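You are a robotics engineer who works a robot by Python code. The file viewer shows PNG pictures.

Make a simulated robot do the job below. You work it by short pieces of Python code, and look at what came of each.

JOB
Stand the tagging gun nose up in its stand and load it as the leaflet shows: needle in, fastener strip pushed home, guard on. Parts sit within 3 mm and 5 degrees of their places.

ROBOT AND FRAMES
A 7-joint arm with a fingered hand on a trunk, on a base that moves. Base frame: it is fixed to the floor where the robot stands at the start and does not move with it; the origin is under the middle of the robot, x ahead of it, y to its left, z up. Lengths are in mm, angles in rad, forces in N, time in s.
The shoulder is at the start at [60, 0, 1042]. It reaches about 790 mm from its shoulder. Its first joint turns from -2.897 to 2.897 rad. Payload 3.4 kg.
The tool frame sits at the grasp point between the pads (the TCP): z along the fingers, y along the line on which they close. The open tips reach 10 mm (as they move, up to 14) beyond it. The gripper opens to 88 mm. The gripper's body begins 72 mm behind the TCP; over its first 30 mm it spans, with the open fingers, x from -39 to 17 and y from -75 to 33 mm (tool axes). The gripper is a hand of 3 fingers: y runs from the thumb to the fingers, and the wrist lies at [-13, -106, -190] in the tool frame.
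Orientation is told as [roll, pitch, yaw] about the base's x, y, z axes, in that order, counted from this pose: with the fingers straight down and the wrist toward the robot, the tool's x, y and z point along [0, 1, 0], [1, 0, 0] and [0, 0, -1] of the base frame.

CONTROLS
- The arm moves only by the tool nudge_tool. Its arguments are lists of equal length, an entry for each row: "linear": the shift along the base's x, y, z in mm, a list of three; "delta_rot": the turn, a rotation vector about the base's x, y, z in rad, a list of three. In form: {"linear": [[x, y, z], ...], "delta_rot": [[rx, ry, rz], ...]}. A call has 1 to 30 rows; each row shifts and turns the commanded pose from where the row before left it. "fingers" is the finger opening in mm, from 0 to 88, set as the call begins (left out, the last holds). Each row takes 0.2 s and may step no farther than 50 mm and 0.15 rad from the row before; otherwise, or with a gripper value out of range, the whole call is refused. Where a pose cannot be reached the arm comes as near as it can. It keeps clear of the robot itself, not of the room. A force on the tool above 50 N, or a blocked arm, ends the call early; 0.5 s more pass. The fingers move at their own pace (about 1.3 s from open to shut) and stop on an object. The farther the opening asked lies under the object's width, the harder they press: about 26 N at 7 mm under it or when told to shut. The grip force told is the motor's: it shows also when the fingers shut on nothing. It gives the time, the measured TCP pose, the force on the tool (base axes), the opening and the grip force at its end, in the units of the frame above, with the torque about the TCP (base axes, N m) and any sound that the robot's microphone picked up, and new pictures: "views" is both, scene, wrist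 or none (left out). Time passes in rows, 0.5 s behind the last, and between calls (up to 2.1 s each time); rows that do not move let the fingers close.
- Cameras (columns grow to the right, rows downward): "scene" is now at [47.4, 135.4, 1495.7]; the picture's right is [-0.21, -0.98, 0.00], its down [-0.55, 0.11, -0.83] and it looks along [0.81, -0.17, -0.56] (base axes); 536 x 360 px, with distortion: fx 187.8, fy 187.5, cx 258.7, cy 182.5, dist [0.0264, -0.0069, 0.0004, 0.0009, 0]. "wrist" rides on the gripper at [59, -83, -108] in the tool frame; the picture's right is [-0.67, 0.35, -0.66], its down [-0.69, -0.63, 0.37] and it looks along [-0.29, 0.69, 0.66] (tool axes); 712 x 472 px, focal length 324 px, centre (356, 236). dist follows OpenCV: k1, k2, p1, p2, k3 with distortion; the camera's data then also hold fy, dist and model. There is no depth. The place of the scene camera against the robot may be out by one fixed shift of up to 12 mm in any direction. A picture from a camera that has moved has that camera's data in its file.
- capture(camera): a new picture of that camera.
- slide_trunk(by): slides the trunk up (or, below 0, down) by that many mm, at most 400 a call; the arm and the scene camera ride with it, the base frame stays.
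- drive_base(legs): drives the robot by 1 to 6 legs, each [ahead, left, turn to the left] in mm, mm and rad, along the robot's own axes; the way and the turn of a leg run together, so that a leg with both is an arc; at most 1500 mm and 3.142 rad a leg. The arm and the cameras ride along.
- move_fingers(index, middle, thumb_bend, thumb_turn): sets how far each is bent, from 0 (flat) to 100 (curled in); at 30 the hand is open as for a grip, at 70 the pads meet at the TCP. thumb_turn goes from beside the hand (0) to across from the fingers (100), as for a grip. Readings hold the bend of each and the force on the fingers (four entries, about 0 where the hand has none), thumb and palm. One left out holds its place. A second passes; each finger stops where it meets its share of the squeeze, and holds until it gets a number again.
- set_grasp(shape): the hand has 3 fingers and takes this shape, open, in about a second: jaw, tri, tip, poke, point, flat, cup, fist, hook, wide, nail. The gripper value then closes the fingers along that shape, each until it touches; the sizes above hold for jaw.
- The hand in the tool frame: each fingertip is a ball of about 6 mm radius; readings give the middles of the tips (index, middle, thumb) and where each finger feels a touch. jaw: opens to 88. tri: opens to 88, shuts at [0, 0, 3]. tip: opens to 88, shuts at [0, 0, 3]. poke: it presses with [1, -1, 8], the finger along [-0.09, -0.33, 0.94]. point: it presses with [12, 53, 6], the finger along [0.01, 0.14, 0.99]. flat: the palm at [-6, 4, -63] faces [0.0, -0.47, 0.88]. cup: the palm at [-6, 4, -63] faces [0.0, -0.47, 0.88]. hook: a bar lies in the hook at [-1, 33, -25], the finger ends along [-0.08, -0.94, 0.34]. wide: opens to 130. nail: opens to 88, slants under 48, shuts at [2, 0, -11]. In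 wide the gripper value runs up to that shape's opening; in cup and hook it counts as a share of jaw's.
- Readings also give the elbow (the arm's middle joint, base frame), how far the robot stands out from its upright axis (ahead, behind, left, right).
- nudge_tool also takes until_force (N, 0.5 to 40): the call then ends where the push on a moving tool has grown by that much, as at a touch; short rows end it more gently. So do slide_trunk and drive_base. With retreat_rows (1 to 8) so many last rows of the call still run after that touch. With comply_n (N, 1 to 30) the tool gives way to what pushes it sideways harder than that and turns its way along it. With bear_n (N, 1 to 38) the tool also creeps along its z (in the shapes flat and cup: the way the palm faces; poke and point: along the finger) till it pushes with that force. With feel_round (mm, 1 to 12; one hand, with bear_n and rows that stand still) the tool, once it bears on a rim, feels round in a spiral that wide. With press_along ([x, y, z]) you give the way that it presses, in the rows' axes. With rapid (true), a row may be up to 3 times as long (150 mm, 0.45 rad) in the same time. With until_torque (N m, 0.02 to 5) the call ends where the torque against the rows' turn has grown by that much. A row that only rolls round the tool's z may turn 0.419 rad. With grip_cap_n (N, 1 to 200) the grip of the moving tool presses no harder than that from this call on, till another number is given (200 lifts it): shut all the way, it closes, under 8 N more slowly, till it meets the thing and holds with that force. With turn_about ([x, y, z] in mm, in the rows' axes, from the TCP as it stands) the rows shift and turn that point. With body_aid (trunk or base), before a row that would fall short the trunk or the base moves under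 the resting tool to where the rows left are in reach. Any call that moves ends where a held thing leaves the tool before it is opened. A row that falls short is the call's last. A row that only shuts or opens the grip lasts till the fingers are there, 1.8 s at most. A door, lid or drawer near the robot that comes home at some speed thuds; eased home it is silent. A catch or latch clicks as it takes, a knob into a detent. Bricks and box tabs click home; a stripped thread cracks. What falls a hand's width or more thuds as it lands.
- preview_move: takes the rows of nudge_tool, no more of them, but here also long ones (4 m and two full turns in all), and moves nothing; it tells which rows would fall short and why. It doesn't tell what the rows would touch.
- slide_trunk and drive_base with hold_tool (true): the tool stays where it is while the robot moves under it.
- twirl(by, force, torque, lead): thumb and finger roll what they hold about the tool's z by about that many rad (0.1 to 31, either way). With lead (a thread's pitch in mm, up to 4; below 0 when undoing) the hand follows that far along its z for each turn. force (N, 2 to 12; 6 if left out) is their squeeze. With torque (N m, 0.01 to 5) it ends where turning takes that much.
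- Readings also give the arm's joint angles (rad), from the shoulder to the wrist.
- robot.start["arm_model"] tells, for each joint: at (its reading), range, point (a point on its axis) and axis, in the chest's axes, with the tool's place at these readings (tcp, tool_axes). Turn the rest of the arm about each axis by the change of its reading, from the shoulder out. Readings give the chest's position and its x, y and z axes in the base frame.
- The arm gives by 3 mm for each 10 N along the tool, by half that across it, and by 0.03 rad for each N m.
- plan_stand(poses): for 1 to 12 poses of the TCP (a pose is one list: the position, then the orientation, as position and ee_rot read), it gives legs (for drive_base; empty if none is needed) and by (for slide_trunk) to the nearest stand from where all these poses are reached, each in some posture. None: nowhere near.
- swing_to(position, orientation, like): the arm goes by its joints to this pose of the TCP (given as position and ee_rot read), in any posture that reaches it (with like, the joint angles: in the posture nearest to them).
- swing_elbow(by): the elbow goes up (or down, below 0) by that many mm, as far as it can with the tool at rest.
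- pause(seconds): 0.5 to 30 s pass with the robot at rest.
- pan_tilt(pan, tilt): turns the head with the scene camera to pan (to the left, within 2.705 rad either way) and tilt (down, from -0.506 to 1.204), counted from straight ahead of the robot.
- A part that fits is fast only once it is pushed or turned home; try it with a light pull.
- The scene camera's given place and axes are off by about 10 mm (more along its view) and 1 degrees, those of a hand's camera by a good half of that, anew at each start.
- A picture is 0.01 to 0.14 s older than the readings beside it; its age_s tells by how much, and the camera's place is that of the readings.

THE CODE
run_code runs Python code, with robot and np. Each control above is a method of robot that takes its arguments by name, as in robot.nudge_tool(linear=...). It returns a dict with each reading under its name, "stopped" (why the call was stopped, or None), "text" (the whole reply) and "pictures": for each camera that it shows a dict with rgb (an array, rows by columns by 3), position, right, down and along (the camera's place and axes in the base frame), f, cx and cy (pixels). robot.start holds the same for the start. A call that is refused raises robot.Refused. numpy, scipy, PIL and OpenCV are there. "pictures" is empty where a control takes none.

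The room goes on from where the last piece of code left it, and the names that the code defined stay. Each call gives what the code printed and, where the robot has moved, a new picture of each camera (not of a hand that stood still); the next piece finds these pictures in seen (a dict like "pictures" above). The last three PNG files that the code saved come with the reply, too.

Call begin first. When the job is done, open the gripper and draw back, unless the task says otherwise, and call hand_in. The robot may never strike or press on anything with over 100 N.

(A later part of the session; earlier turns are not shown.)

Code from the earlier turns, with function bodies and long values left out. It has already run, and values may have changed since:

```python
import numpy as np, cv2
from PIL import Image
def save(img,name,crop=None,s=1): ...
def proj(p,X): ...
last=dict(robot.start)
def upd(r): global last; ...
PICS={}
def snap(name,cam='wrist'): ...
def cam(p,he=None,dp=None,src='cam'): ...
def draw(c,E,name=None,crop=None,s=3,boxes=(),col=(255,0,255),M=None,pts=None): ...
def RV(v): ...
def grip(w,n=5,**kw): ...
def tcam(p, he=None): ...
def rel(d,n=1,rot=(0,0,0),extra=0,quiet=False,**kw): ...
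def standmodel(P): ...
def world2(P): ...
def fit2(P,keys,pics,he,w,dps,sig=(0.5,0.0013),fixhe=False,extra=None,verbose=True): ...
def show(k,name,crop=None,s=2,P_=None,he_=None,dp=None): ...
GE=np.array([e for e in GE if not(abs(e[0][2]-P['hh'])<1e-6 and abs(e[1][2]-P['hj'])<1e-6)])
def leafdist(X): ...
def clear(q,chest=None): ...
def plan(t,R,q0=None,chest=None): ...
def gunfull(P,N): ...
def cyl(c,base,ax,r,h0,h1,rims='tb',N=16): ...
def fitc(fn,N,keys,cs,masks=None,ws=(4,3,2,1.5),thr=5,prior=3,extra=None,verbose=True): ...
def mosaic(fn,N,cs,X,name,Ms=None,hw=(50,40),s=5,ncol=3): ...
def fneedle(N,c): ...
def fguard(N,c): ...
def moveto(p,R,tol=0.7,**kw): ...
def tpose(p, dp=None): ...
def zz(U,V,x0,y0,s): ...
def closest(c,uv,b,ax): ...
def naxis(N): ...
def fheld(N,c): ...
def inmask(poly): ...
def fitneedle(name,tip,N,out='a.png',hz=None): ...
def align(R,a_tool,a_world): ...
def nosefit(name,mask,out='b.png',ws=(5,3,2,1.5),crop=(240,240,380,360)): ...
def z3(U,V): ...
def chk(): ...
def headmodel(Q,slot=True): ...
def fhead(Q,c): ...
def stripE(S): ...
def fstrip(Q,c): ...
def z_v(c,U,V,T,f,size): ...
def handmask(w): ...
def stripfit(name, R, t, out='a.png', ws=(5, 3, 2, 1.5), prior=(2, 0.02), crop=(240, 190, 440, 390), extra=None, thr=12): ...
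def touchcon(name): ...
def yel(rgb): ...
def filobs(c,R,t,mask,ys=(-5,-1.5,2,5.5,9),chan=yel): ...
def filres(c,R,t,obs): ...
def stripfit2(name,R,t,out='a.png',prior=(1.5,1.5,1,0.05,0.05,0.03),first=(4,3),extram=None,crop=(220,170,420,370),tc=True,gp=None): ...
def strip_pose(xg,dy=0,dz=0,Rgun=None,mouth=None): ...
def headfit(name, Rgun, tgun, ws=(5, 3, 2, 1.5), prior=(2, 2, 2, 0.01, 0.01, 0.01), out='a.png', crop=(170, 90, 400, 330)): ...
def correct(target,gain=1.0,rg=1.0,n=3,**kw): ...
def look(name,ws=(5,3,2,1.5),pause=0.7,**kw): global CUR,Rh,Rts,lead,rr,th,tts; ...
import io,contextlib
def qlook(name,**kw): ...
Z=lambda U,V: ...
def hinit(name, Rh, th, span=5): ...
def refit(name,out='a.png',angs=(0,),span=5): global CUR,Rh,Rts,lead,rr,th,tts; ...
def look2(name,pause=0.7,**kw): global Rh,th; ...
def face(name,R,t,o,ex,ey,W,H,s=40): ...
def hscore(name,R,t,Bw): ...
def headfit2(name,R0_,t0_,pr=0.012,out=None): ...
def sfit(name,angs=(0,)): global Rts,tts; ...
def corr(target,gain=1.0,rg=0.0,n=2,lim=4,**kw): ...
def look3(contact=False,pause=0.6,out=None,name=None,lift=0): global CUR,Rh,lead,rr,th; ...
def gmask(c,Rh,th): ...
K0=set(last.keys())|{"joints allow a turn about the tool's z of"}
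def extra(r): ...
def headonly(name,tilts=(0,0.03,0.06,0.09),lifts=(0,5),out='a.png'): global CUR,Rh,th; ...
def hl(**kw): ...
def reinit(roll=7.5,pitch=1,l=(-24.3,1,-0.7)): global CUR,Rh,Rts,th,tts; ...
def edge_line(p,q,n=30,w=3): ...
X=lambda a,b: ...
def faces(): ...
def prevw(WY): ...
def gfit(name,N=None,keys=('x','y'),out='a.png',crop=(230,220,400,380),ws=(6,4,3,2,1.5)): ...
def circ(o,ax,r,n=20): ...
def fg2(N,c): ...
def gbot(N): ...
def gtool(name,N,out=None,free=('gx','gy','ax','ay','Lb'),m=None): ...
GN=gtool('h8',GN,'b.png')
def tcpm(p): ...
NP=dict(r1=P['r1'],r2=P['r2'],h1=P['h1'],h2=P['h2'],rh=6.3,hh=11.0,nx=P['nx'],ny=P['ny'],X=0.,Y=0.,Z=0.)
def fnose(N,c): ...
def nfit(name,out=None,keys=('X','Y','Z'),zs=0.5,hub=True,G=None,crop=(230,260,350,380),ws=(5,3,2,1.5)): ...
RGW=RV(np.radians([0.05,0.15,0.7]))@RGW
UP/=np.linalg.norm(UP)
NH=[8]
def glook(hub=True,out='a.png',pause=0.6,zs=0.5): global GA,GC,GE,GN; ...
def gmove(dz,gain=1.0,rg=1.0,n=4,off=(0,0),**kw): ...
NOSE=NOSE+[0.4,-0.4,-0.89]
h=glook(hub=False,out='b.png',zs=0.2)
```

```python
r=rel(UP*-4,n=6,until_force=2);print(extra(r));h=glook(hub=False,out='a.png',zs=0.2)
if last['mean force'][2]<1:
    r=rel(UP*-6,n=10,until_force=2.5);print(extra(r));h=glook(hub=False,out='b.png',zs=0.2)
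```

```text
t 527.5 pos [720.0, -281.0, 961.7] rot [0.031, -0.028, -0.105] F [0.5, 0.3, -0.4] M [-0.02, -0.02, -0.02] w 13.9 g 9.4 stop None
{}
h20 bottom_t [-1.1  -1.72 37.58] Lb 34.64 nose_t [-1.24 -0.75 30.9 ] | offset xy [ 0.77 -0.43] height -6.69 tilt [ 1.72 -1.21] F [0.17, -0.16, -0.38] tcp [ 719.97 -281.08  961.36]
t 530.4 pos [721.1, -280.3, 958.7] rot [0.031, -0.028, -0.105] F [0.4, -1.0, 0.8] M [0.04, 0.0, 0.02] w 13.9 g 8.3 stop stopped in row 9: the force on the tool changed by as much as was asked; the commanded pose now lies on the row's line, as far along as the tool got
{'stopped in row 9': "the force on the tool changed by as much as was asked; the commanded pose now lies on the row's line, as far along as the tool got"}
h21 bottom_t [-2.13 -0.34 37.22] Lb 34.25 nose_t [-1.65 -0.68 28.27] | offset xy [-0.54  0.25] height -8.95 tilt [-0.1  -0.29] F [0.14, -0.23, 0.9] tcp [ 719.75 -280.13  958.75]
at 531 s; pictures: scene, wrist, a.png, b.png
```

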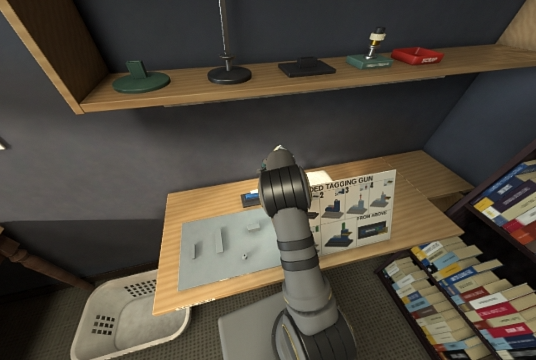

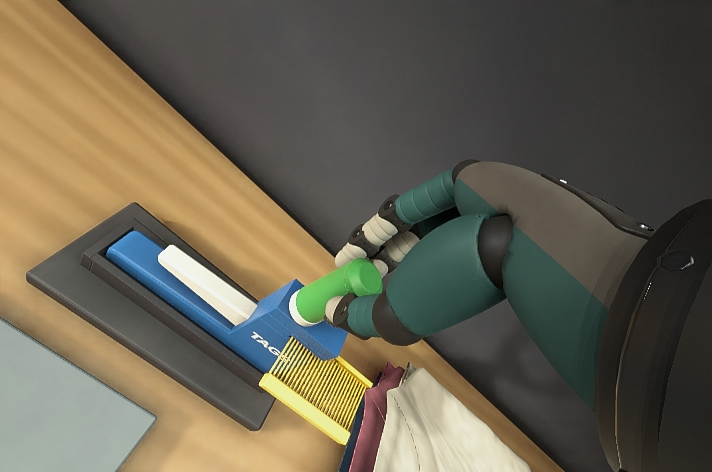

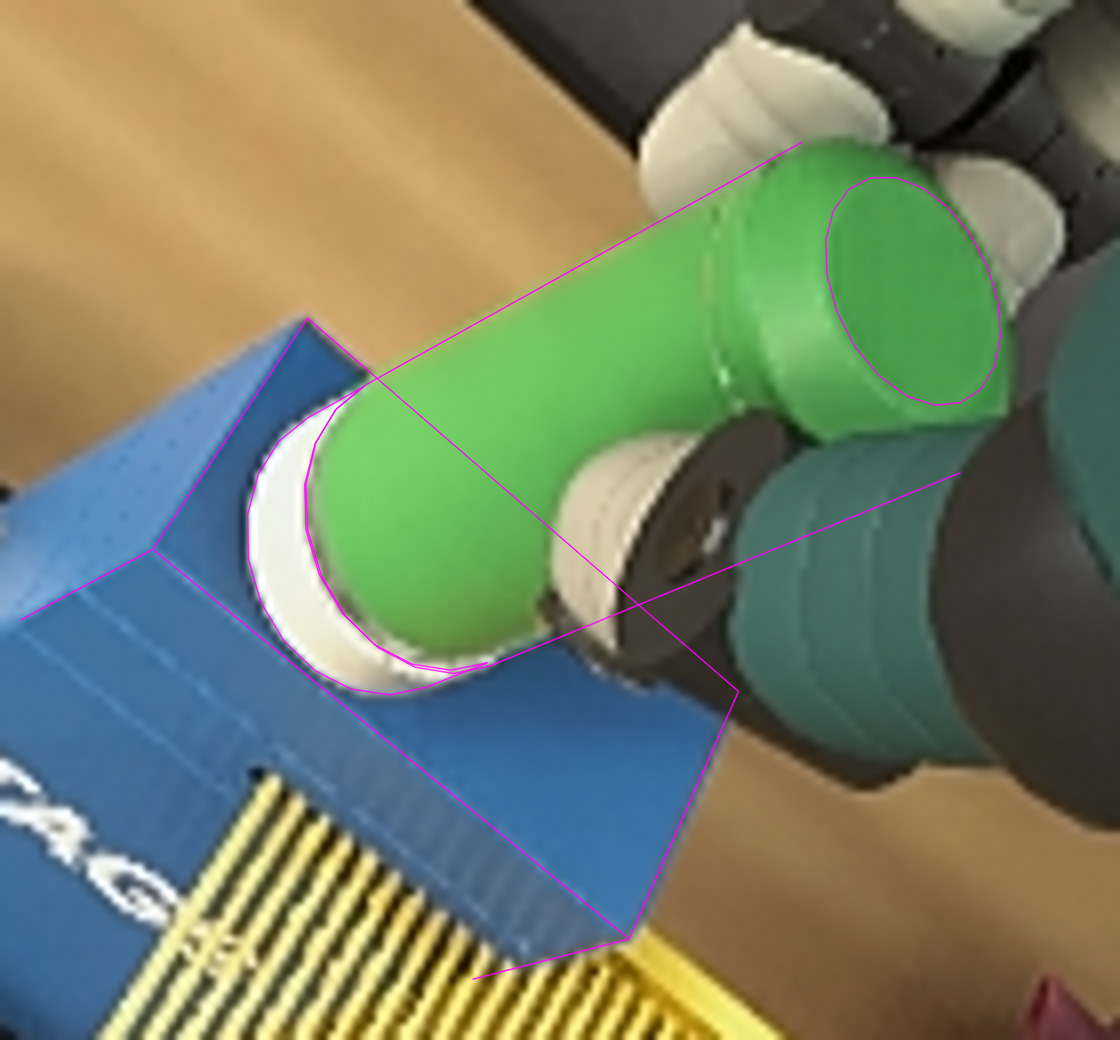

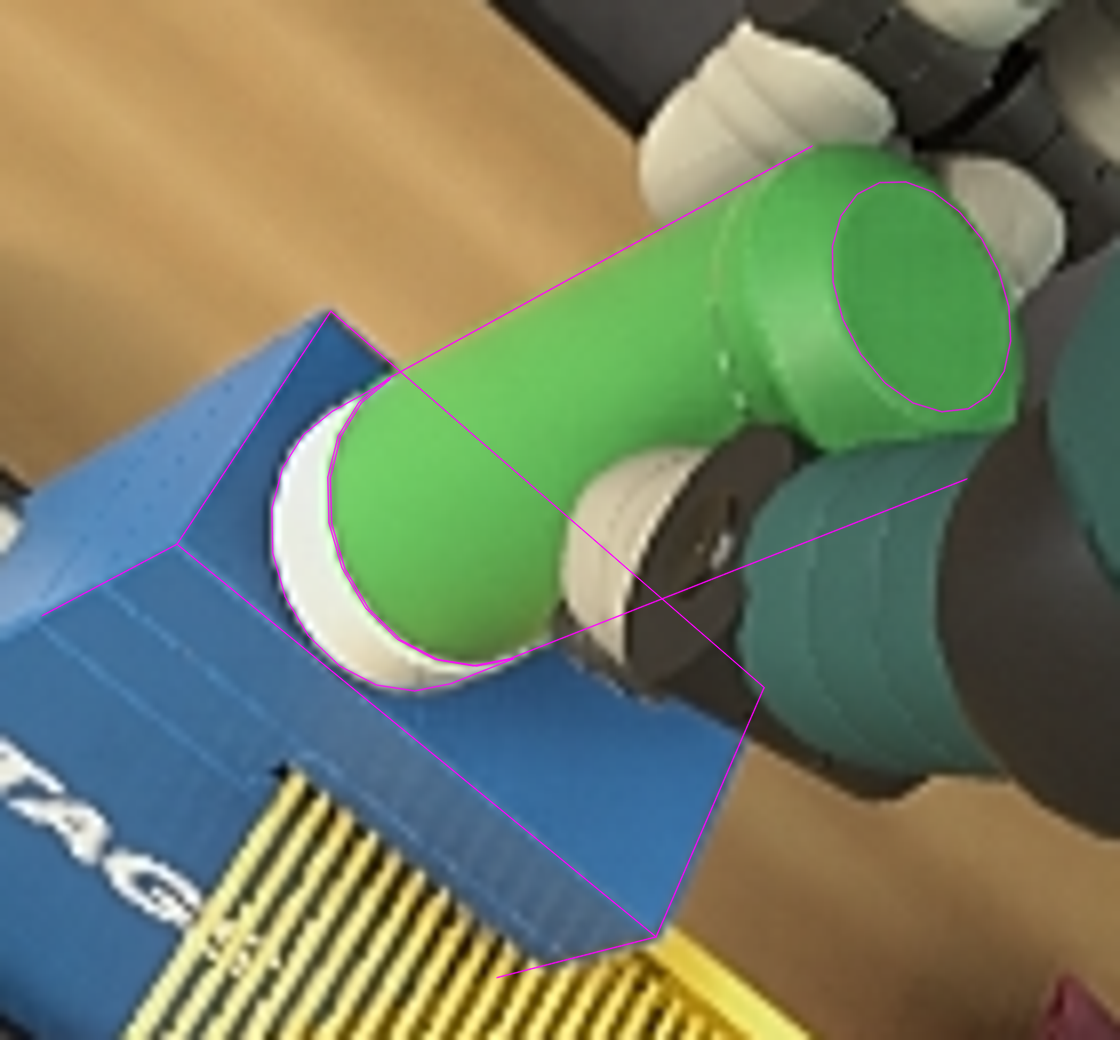

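```python
grip(0,3,grip_cap_n=16)
TZ=0
for i in range(6):
    r=rel(UP*-1.2,n=2,quiet=True);TZ+=1.2;upd(robot.pause(seconds=0.5));print(last['mean force'],last['position'],extra(r),extra(last))
    if last['mean force'][2]>9.5: break
h=glook(hub=False,out='a.png',zs=0.5)
for i in range(10):
    r=rel(UP*1.0,n=1,quiet=True);upd(robot.pause(seconds=0.5));print(last['mean force'],last['position'],extra(r))
    if last['mean force'][2]<0.4: break
h=glook(hub=False,out=None,zs=0.5)
r=rel(UP*1.6,n=2,quiet=True);h=glook(hub=False,out='b.png',zs=2,pause=1.0)
```

```text
[0.49, -0.37, 2.39] [718.5, -281.7, 958.5] {} {}
[0.17, 0.03, 2.6] [718.4, -281.4, 958.4] {} {}
[0.34, -0.5, 6.24] [718.6, -281.3, 958.0] {} {}
[0.56, -0.49, 6.2] [718.6, -281.2, 958.0] {} {}
[0.59, -0.28, 8.58] [719.5, -282.8, 957.0] {} {}
[-0.08, -0.62, 10.6] [719.7, -282.9, 956.8] {'heard': 'snap'} {}
h22 bottom_t [-1.49 -0.17 37.3 ] Lb 34.34 nose_t [-0.4  -1.61 25.8 ] | offset xy [-1.71  0.9 ] height -11.48 tilt [ 0.49 -0.28] F [0.25, -0.32, 10.16] tcp [ 719.13 -281.85  956.43]
[0.21, -0.85, 8.67] [719.6, -283.1, 956.9] {}
[-0.11, -0.03, 8.56] [720.1, -281.3, 957.8] {}
[0.02, 1.08, 7.04] [720.2, -281.4, 957.9] {}
[-0.27, 1.51, 5.2] [720.5, -281.7, 958.0] {}
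[0.0, 1.04, 3.7] [719.9, -281.7, 958.2] {}
[-0.11, 0.16, 3.05] [720.5, -281.6, 958.2] {}
[-0.04, -0.75, -0.17] [720.3, -281.2, 957.8] {}
h23 bottom_t [-2.14 -0.1  37.12] Lb 34.16 nose_t [-1.2  -0.6  27.42] | offset xy [-0.66  0.78] height -9.71 tilt [0.58 0.42] F [-0.05, -0.39, -0.33] tcp [ 719.88 -281.19  958.23]
h24 bottom_t [-2.09 -0.1  37.09] Lb 34.13 nose_t [-0.88 -1.51 26.08] | offset xy [-1.57  1.14] height -11.00 tilt [0.49 0.58] F [-0.38, -0.04, -1.13] tcp [ 719.86 -281.38  960.  ]
at 548 s; pictures: scene, wrist, a.png, b.png
```

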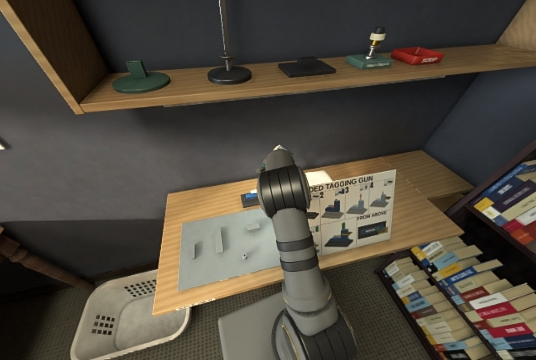

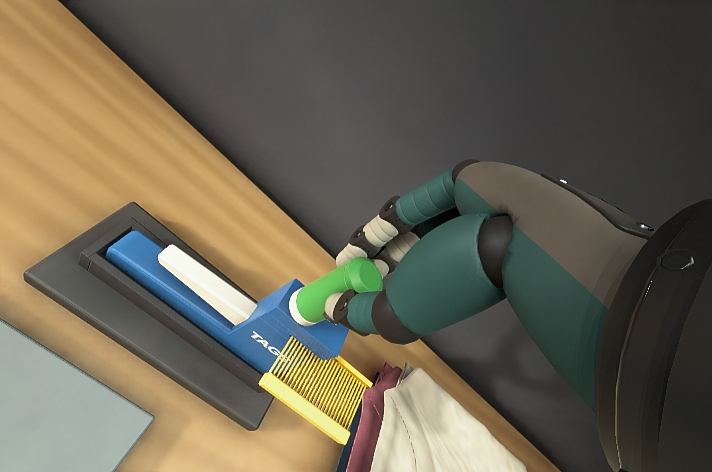

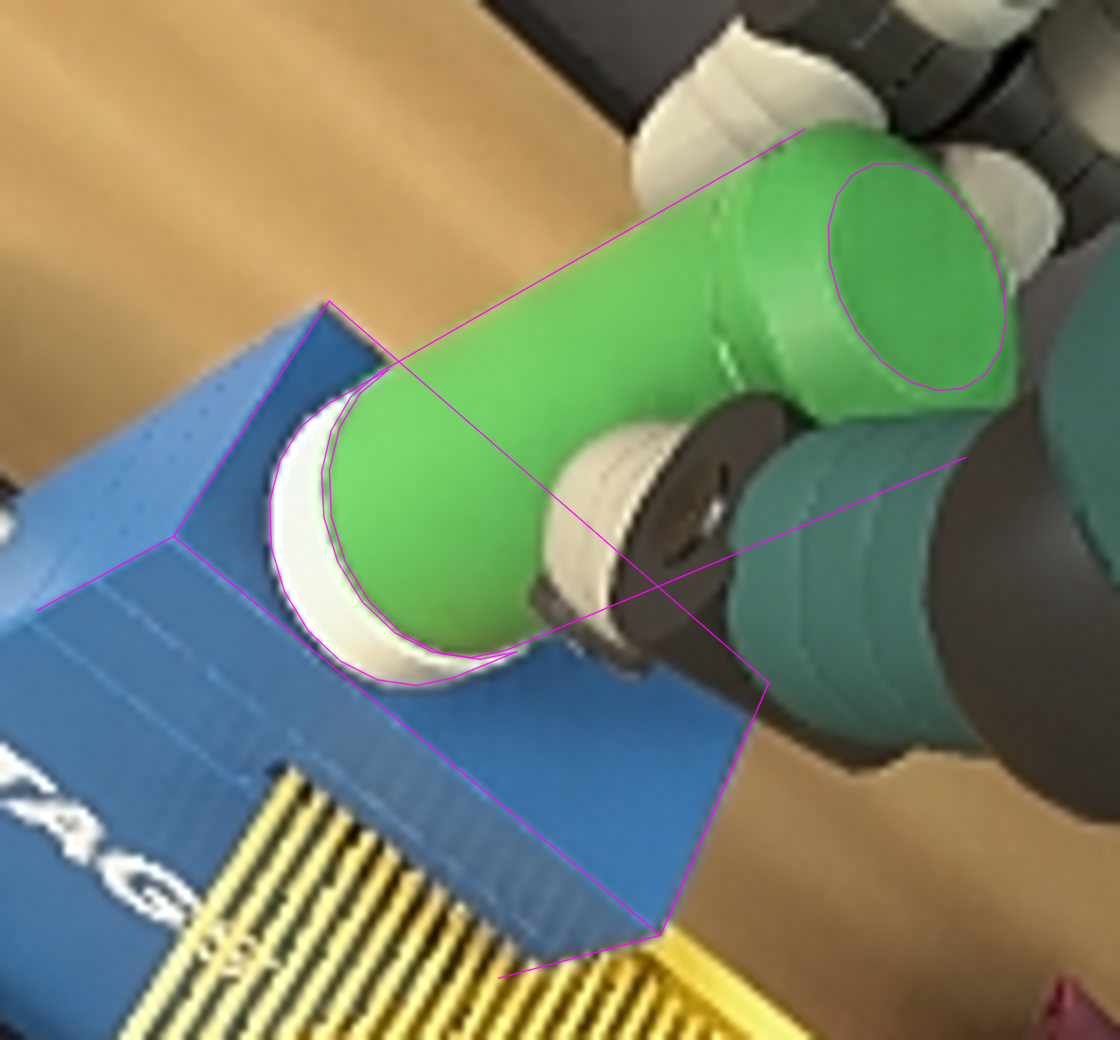

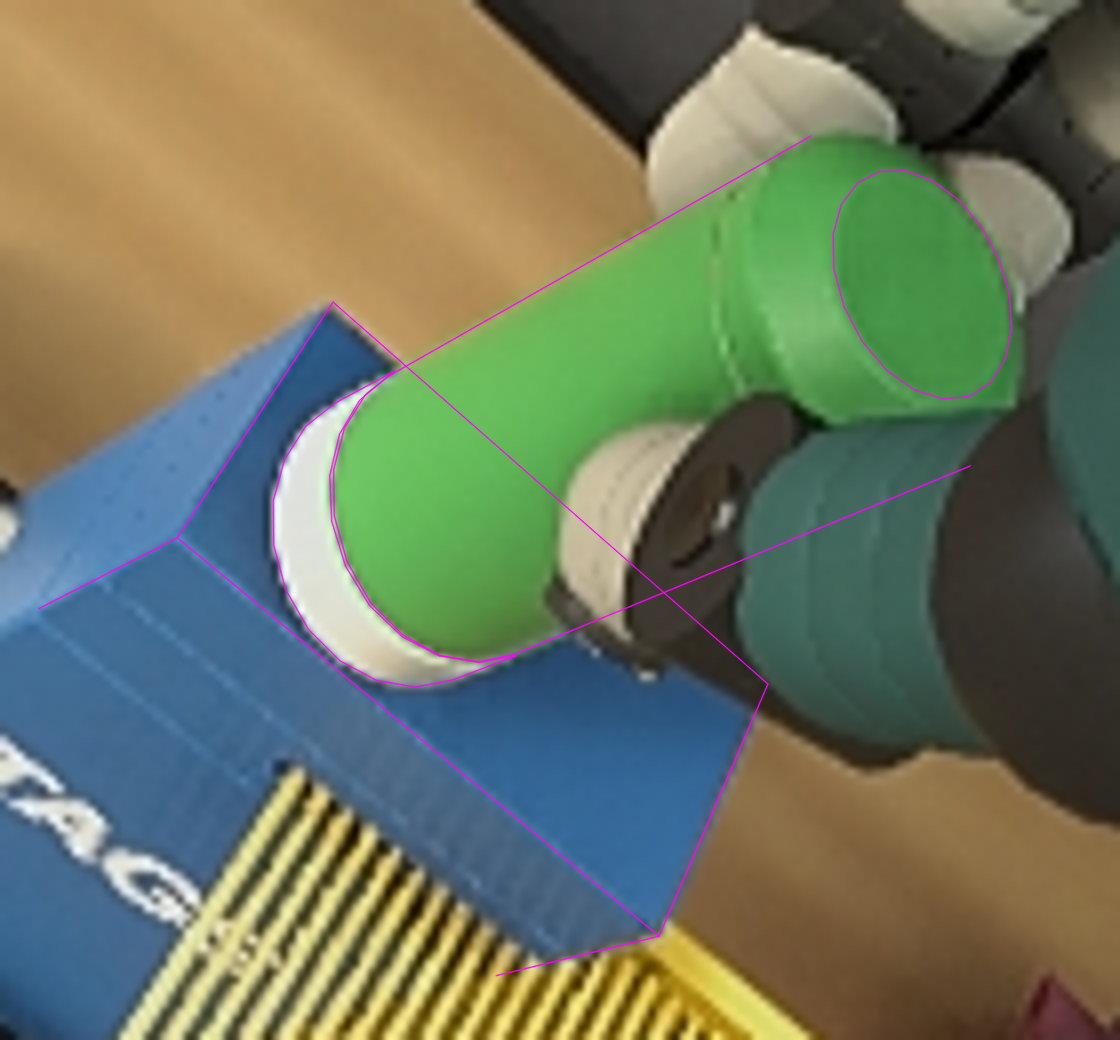

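```python
rel(UP*-2.0,n=3,quiet=True);upd(robot.pause(seconds=0.6));print(last['mean force'],last['position'])
def rect(n,cx,cy,w,s,ang=0):
    M=cv2.getRotationMatrix2D((cx,cy),ang,s);M[:,2]+=np.array([w*s/2-cx,w*s/2-cy]);im=cv2.warpAffine(PICS[n]['rgb'],M,(int(w*s),int(w*s)),flags=cv2.INTER_CUBIC);return np.clip(im*1.5,0,255).astype(np.uint8)
ims=[rect('leaf2',22,18,40,12,25),rect('leaf2',223,110,40,12,18),rect('leaf3',330,152,40,12,30),rect('leaf1',196,146,40,12,45),rect('leaf1',316,143,40,12,40),rect('leaf2',310,197,40,12,30)]
Image.fromarray(np.vstack([np.hstack(ims[:3]),np.hstack(ims[3:])])).save('a.png')
for n in ['n10','n11','n12','n13']: print(n,[k for k in PICS[n]['read'] if k not in K0],PICS[n]['read'].get('stopped'))
print([ (n,p['read']['heard']) for n,p in PICS.items() if 'read' in p and 'heard' in p['read']])
```

```text
[-0.06, -0.65, -0.03] [719.6, -281.3, 959.4]
n10 [] None
n11 [] None
n12 [] None
n13 [] None
[]
at 550 s; pictures: scene, wrist, a.png
```

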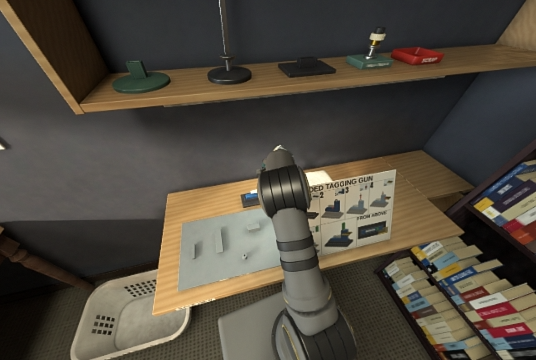

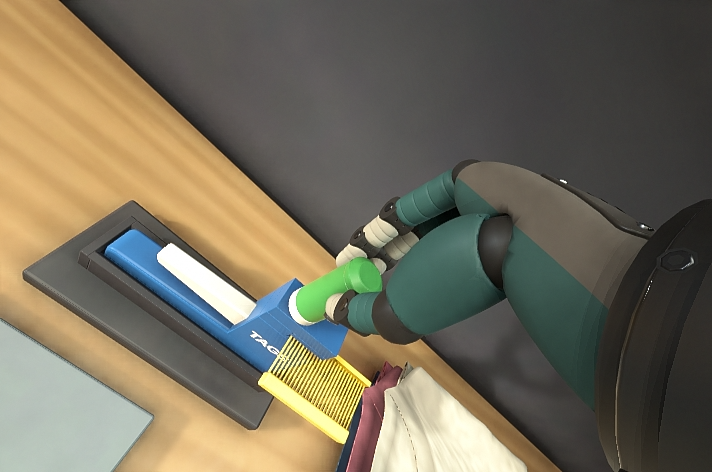

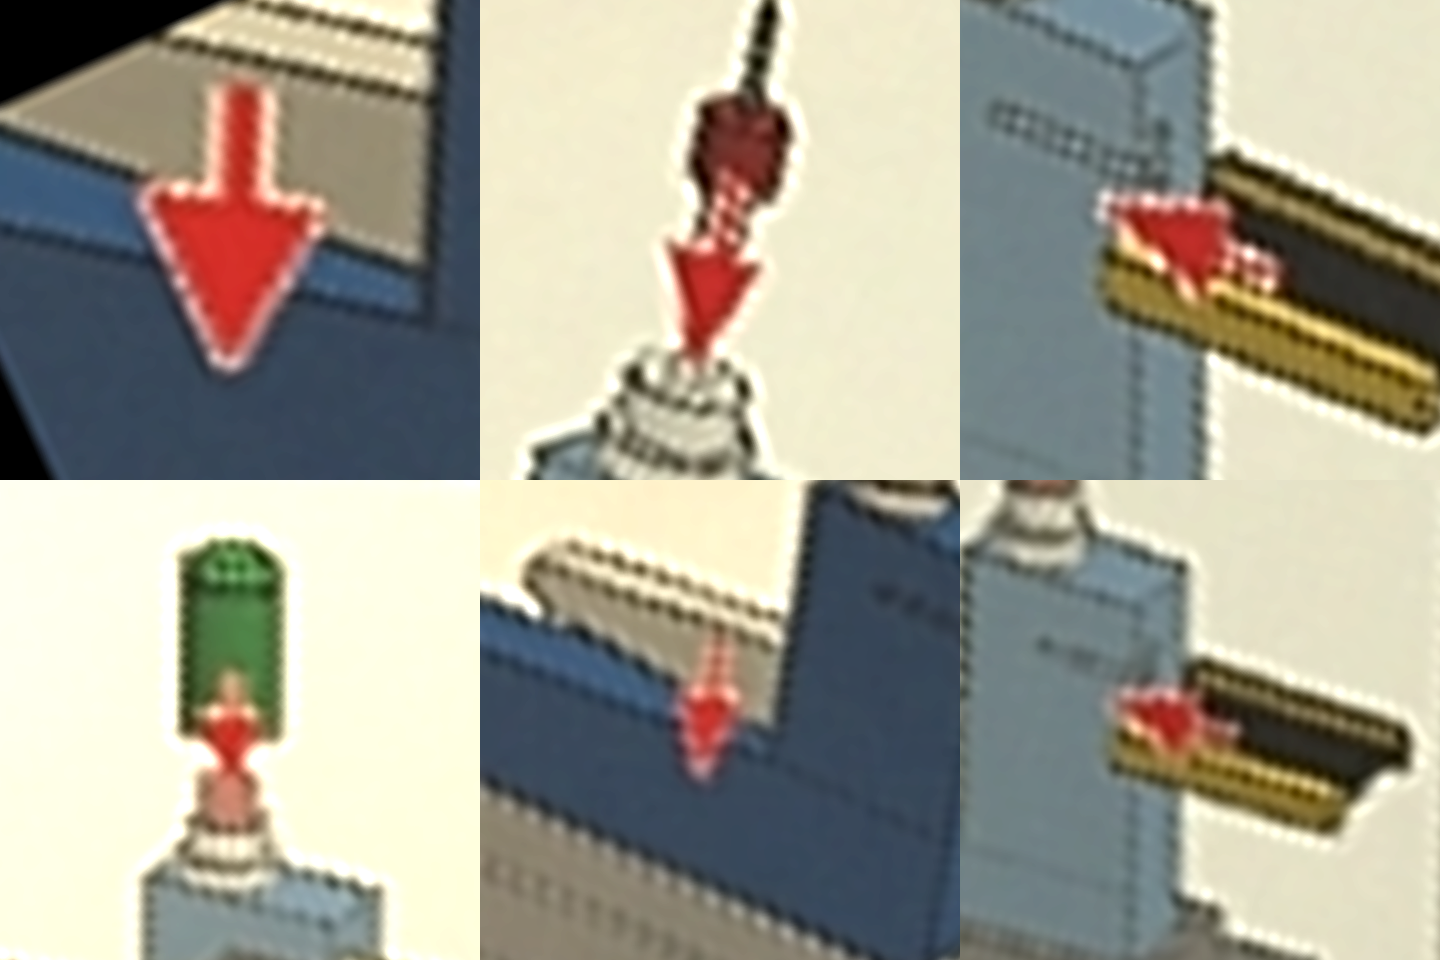

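```python
def fhub(N,c):
    R=N['R'];top=np.array([N['X'],N['Y'],N['Z']]);up=R[:,2];b=top-up*N['h2'];o=c['position']-top;o-=up*(o@up);o/=np.linalg.norm(o);tg_=np.cross(up,o)
    E=[cyl(c,b,up,N['r1'],0.8,N['h1']-0.8,''),cyl(c,b,up,N['r2'],N['h1']+3.5,N['h2']-0.7,''),cyl(c,b,up,N['r1'],0,N['h1'],'b',N=20)[2:]]
    hb=top+tg_*N['dt']+o*N['dr'];hu=up+tg_*N['tt']
    E+=[cyl(c,hb,hu,N['rh'],0,N['hh'],'tb',N=16),cyl(c,hb,hu,N['rn'],N['hh']+6,N['hh']+14,'')]
    return np.concatenate(E),[]
ims=[]
for n in ['n13','t2','w4','x5','z9','z22','z33','z52','z61','z63','z68','z74','z99','h1','h9']:
    p=PICS[n];c=cam(p);N=dict(NP);N.update(R=RGW,X=718.3,Y=-280.6,Z=931.0,dt=0,dr=0,tt=0,rn=1.0)
    # coarse: centre on the red hub
    rgb=p['rgb'].astype(float);red=(rgb[...,0]>1.9*rgb[...,1]+20)&(rgb[...,0]>2*rgb[...,2]);u0=proj(c,np.array([718.3,-280.6,936]))[0]
    yy,xx=np.nonzero(red);k=np.hypot(xx-u0[0],yy-u0[1])<40;u=np.array([xx[k].mean(),yy[k].mean()])
    D=c['along']+(u[0]-c['cx'])/c['f']*c['right']+(u[1]-c['cy'])/c['f']*c['down'];D/=np.linalg.norm(D);X=c['position']+D*((np.array([718.3,-280.6,936.2])-c['position'])@D);N['X'],N['Y'],N['Z']=X-[0,0,5.2]
    if n in('z61','z63'): N['R']=RGW@RV([0,-0.027 if n=='z61' else -0.036,0])
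    N,Ms=fitc(fhub,N,['X','Y','Z','dt','dr','tt','rh','r1','r2'],[c],None,ws=(2.5,2,1.5),thr=6,prior=dict(X=2,Y=2,Z=2,dt=1,dr=1,tt=0.05,rh=0.2,r1=0.2,r2=0.2),verbose=False)
    o=(c['position']-X)@RGW;print(n,'az %.0f'%np.degrees(np.arctan2(o[1],o[0])),'dist %.0f'%np.linalg.norm(o),'n',len(Ms[0]),'dt %.2f dr %.2f tilt %.1f'%(N['dt'],N['dr'],N['tt']*57.3),'rh %.2f r2 %.2f'%(N['rh'],N['r2']))
    cr=(int(u[0]-40),int(u[1]-35),int(u[0]+40),int(u[1]+35));draw(c,fhub(N,c)[0],'t.png',cr,4,[],M=Ms[0]);ims.append(np.array(Image.open('t.png').convert('RGB')))
Image.fromarray(np.vstack([np.hstack(ims[i:i+5]) for i in (0,5,10)])).save('a.png')
```

```text
n13 az -175 dist 190 n 82 dt -0.05 dr 0.07 tilt -0.3 rh 5.79 r2 7.94
t2 az -39 dist 210 n 34 dt -0.46 dr -0.78 tilt -1.6 rh 5.78 r2 7.89
w4 az -78 dist 143 n 99 dt -0.36 dr 0.27 tilt 0.5 rh 5.85 r2 7.94
x5 az -79 dist 142 n 100 dt -0.37 dr 0.26 tilt 0.6 rh 5.86 r2 7.95
z9 az -80 dist 142 n 100 dt -0.12 dr 0.31 tilt 0.6 rh 5.86 r2 7.95
z22 az -78 dist 154 n 95 dt -0.05 dr 0.20 tilt 0.4 rh 5.84 r2 7.90
z33 az -79 dist 140 n 100 dt -0.09 dr 0.31 tilt 0.6 rh 5.85 r2 7.93
z52 az -92 dist 139 n 102 dt -0.09 dr 0.27 tilt 0.9 rh 5.84 r2 7.95
z61 az -93 dist 135 n 103 dt -0.13 dr 0.29 tilt 0.3 rh 5.85 r2 7.94
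z63 az -93 dist 136 n 104 dt -0.38 dr -0.44 tilt 0.1 rh 5.99 r2 8.00
z68 az -93 dist 128 n 108 dt -0.40 dr 0.24 tilt 0.9 rh 5.79 r2 7.92
z74 az -92 dist 140 n 100 dt -0.48 dr 0.13 tilt 1.0 rh 5.84 r2 7.92
z99 az -92 dist 148 n 99 dt -0.39 dr 0.07 tilt 0.4 rh 5.80 r2 7.94
h1 az -122 dist 210 n 84 dt -0.15 dr -0.11 tilt -0.2 rh 5.82 r2 7.93
h9 az -122 dist 219 n 84 dt -0.09 dr -0.13 tilt -0.2 rh 5.83 r2 7.90
Traceback (most recent call last):
  File "code163", line 18, in <module>
    Image.fromarray(np.vstack([np.hstack(ims[i:i+5]) for i in (0,5,10)])).save('a.png')
                               ~~~~~~~~~^^^^^^^^^^^^
ValueError: all the input array dimensions except for the concatenation axis must match exactly, but along dimension 0, the array at index 0 has size 280 and the array at index 1 has size 276
at 550 s; pictures: t.png
```

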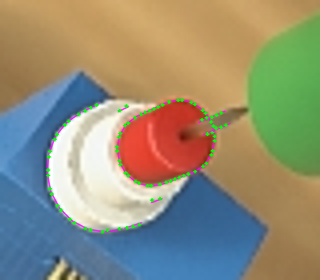

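```python
HEARD=[]
_upd=upd
def upd(r):
    global last
    last=r
    if r.get('heard'): HEARD.append((r['time'],r['heard']));print('*** HEARD',r['heard'],'at',r['time'])
    return r
def F_g(): return np.array(last['mean force'])@RGW
def st(d,rot=(0,0,0),n=1,pause=0.5,tag=''):
    rel(RGW@np.array(d,float),n=n,rot=rot,quiet=True);upd(robot.pause(seconds=pause));print(tag,'pos',(np.array(last['position'])-P00)@RGW,'F',F_g(),last['finger forces'])
P00=np.array([719.5,-281.2,958.6])
grip(0,3,grip_cap_n=24)
st([0,0,-0.4])
for i in range(3):
    st([0,2.5,0],rot=-RGW[:,0]*2.5/144,n=2)
for i in range(6):
    if F_g()[1]<-2.2: break
    st([0,1.0,0],rot=-RGW[:,0]*(0.5/144))
snap('k1');save(PICS['k1']['rgb'],'a.png',(0,180,420,460),2.8)
```

```text
pos [-0.06  0.6   0.4 ] F [-0.67  0.33  2.47] [12.6, 9.1, 0.0, 0.1, 22.0, 0.0]
 pos [-0.04  1.3  -0.61] F [-0.77 -0.31  2.28] [16.6, 12.3, 0.0, 0.0, 23.3, 0.0]
 pos [ 0.3   5.66 -1.04] F [-0.53 -0.45  3.17] [16.3, 13.3, 0.0, 0.1, 23.7, 0.0]
 pos [0.99 6.75 0.36] F [-0.78 -0.29  3.15] [16.0, 13.1, 0.1, 0.0, 23.8, 0.0]
 pos [1.45 8.1  0.35] F [ 0.98 -0.05  3.69] [15.7, 16.9, 0.0, 0.0, 21.9, 0.0]
 pos [-0.5   9.4  -0.66] F [-0.41 -2.78  2.55] [13.4, 11.1, 0.0, 0.1, 23.1, 0.0]
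at 558 s; pictures: scene, wrist, a.png
```

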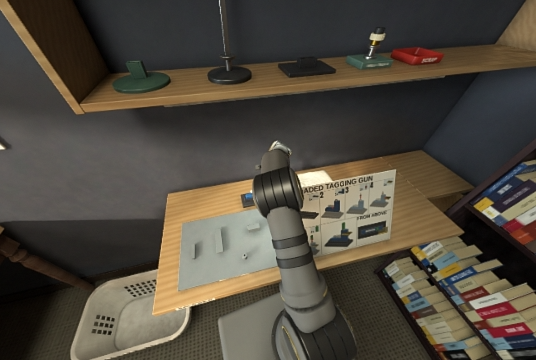

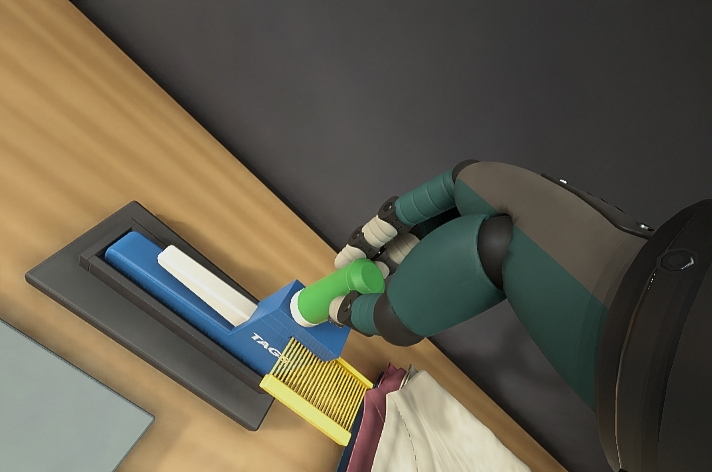

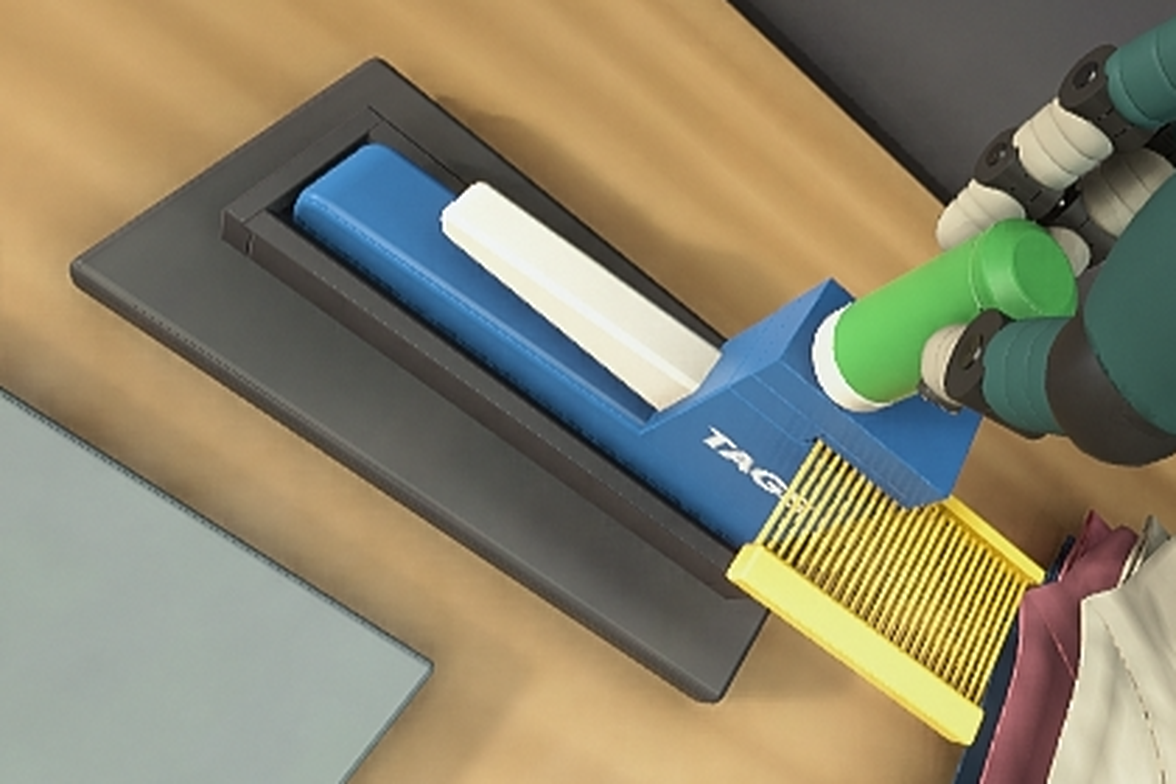

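```python
nh=len(HEARD);Fp=0
for i in range(12):
    F=F_g();want=2.5+0.2*max(0,-F[2])
    dy=np.clip((want+F[1])*0.5,-0.3,1.0)
    st([0,dy+0.06,1.2],tag='dy %.1f'%dy)
    F=F_g();z=((np.array(last['position'])-P00)@RGW)[2]
    if len(HEARD)>nh or F[2]<-9 or z>4+0.5*(-F[2]) or F[2]>Fp+3 and i>2: break
    Fp=F[2]
snap('k2');save(PICS['k2']['rgb'],'a.png',(0,180,420,460),2.8)
```

```text
dy -0.1 pos [-0.1   9.44 -0.56] F [-1.39 -2.33  1.34] [14.5, 10.6, 0.1, 0.1, 23.0, 0.0]
dy 0.1 pos [ 0.03  9.15 -0.56] F [-0.07 -2.38 -1.1 ] [16.0, 10.6, 0.0, 0.0, 24.1, 0.0]
*** HEARD pop at 561.0
dy 0.2 pos [0.23 9.19 2.64] F [ 0.73 -1.09 -1.45] [15.9, 11.5, 0.0, 0.0, 23.0, 0.0]
at 561 s; pictures: scene, wrist, a.png
```

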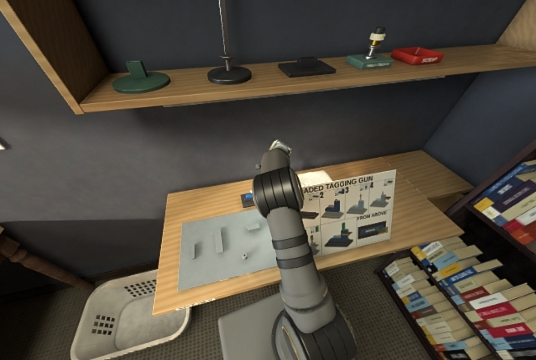

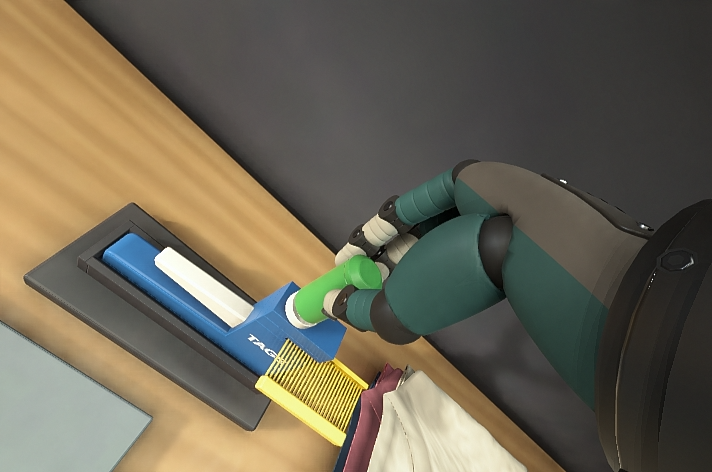

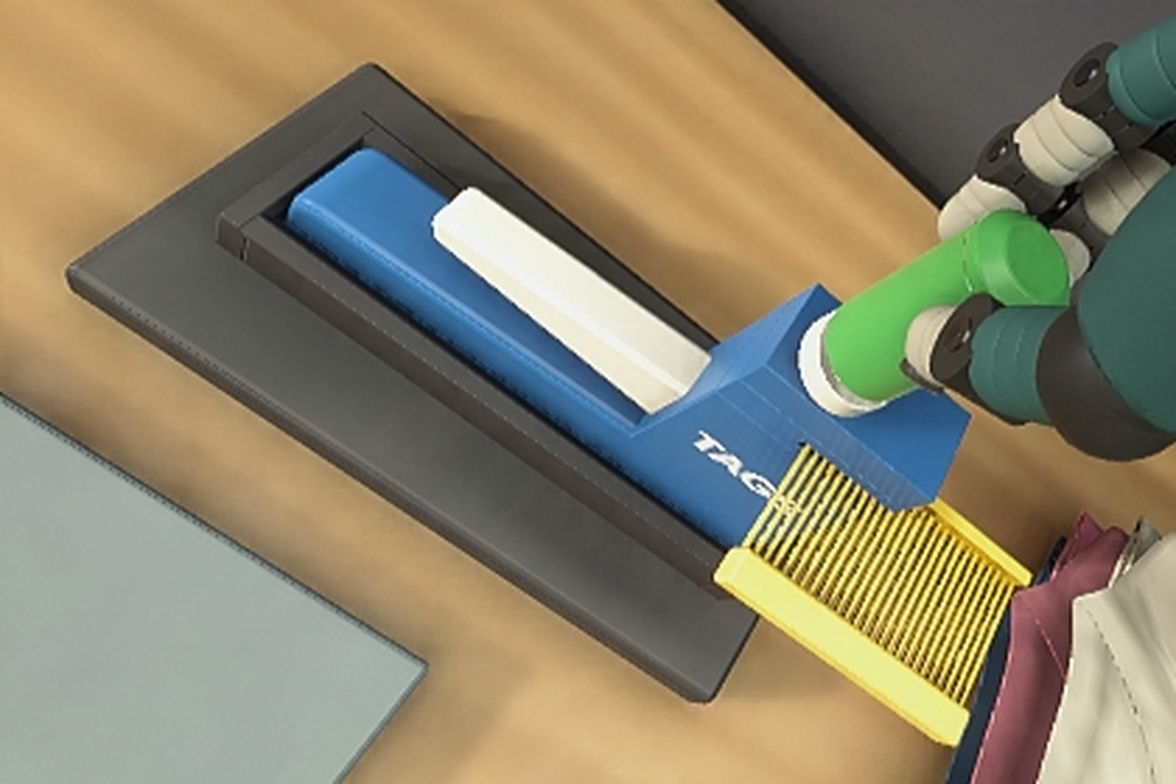

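```python
st([0,-2.0,0],n=2)
grip(0,3,grip_cap_n=10)
st([0,-7.5,0],rot=RGW[:,0]*(8.5/144),n=6)
print(last['ee_rot'])
GN.update(ax=-0.03,ay=-0.02)
h=glook(hub=False,out='a.png',zs=0.5)
```

```text
pos [0.71 7.54 2.85] F [ 0.63  0.17 -0.13] [16.0, 12.0, 0.1, 0.0, 23.3, 0.1]
 pos [ 1.38 -0.64  2.3 ] F [ 0.01 -0.34 -0.25] [6.9, 5.4, 0.1, 0.1, 9.4, 0.0]
[0.025, -0.025, -0.103]
h25 bottom_t [-1.83 -0.68 37.46] Lb 34.55 nose_t [-0.43 -1.63 29.2 ] | offset xy [-1.   1.3] height -8.27 tilt [1.95 1.06] F [-0.29, 0.35, -0.05] tcp [ 719.23 -281.99  959.97]
at 567 s; pictures: scene, wrist, a.png
```

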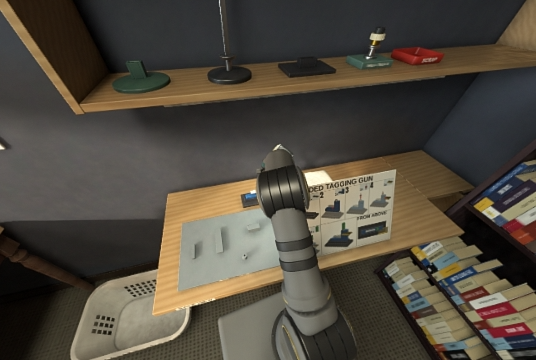

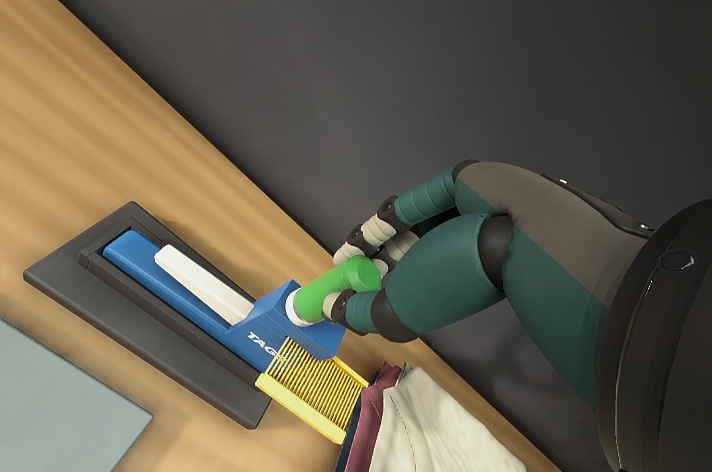

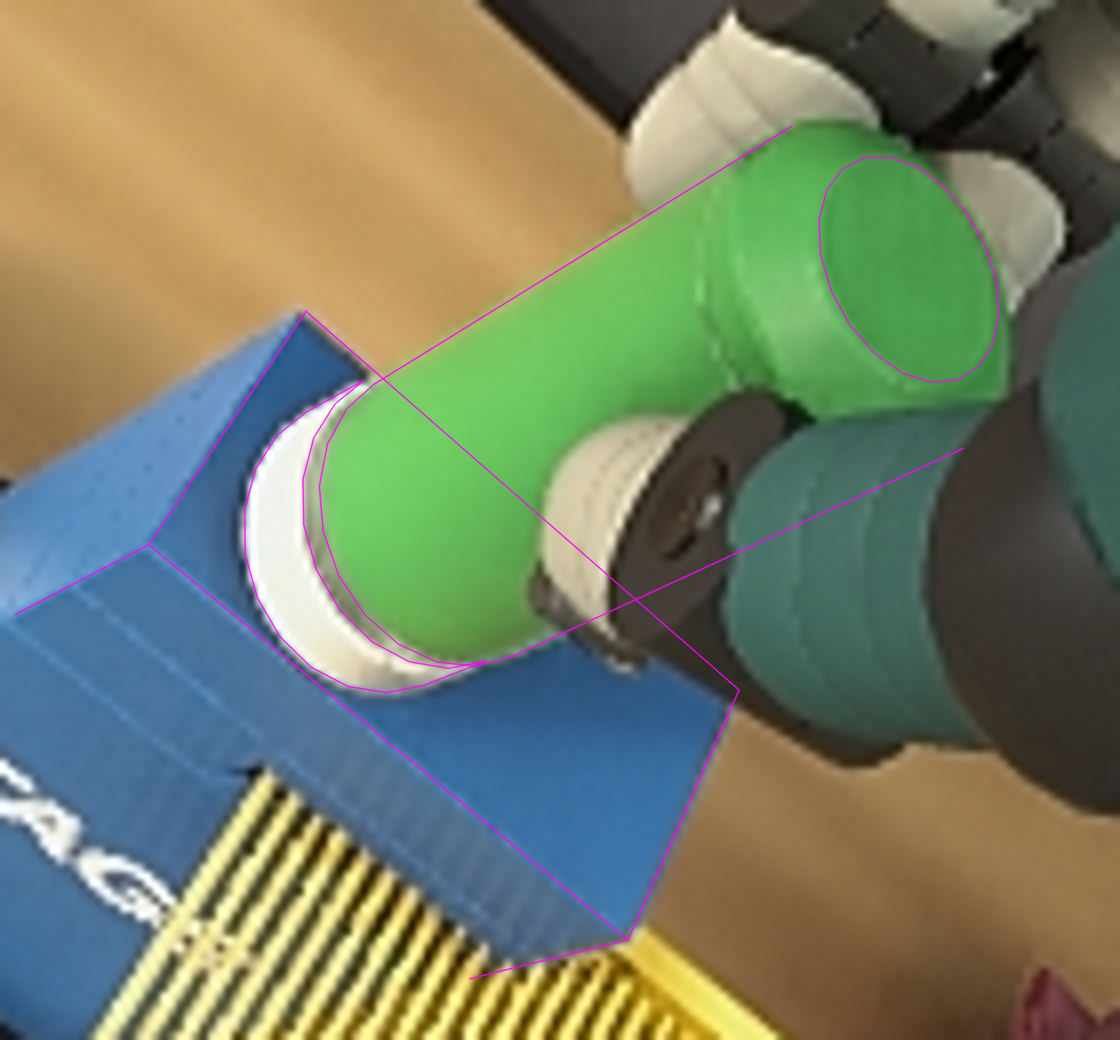

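```python
rel(UP*10+[-0.3,0.4,0],n=8,quiet=True);h=glook(hub=False,out=None,zs=0.5)
if last['mean force'][2]>-0.7:
    rel(UP*46,n=10,until_force=2);h=glook(hub=True,out='a.png',zs=0.5)
    save(PICS[GC]['rgb'],'b.png',(200,230,400,440),5)
```

```text
h26 bottom_t [-1.44 -0.68 37.39] Lb 34.43 nose_t [-1.27 -1.58 39.18] | offset xy [-0.83  0.31] height 1.80 tilt [ 1.27 -0.41] F [-0.1, 0.11, 0.08] tcp [ 719.08 -281.17  970.13]
t 572.0 pos [718.9, -280.8, 1015.8] rot [0.025, -0.025, -0.103] F [0.2, -0.2, -1.2] M [-0.02, -0.01, 0.0] w 11.8 g 9.2 stop None
h27 bottom_t [-1.26 -0.54 37.45] Lb 34.48 nose_t [-2.3  -2.41 85.5 ] | offset xy [-0.79  0.27] height 48.09 tilt [ 1.04 -0.47] F [0.14, -0.13, 0.02] tcp [ 719.76 -280.52 1016.27]
at 573 s; pictures: scene, wrist, a.png, b.png
```

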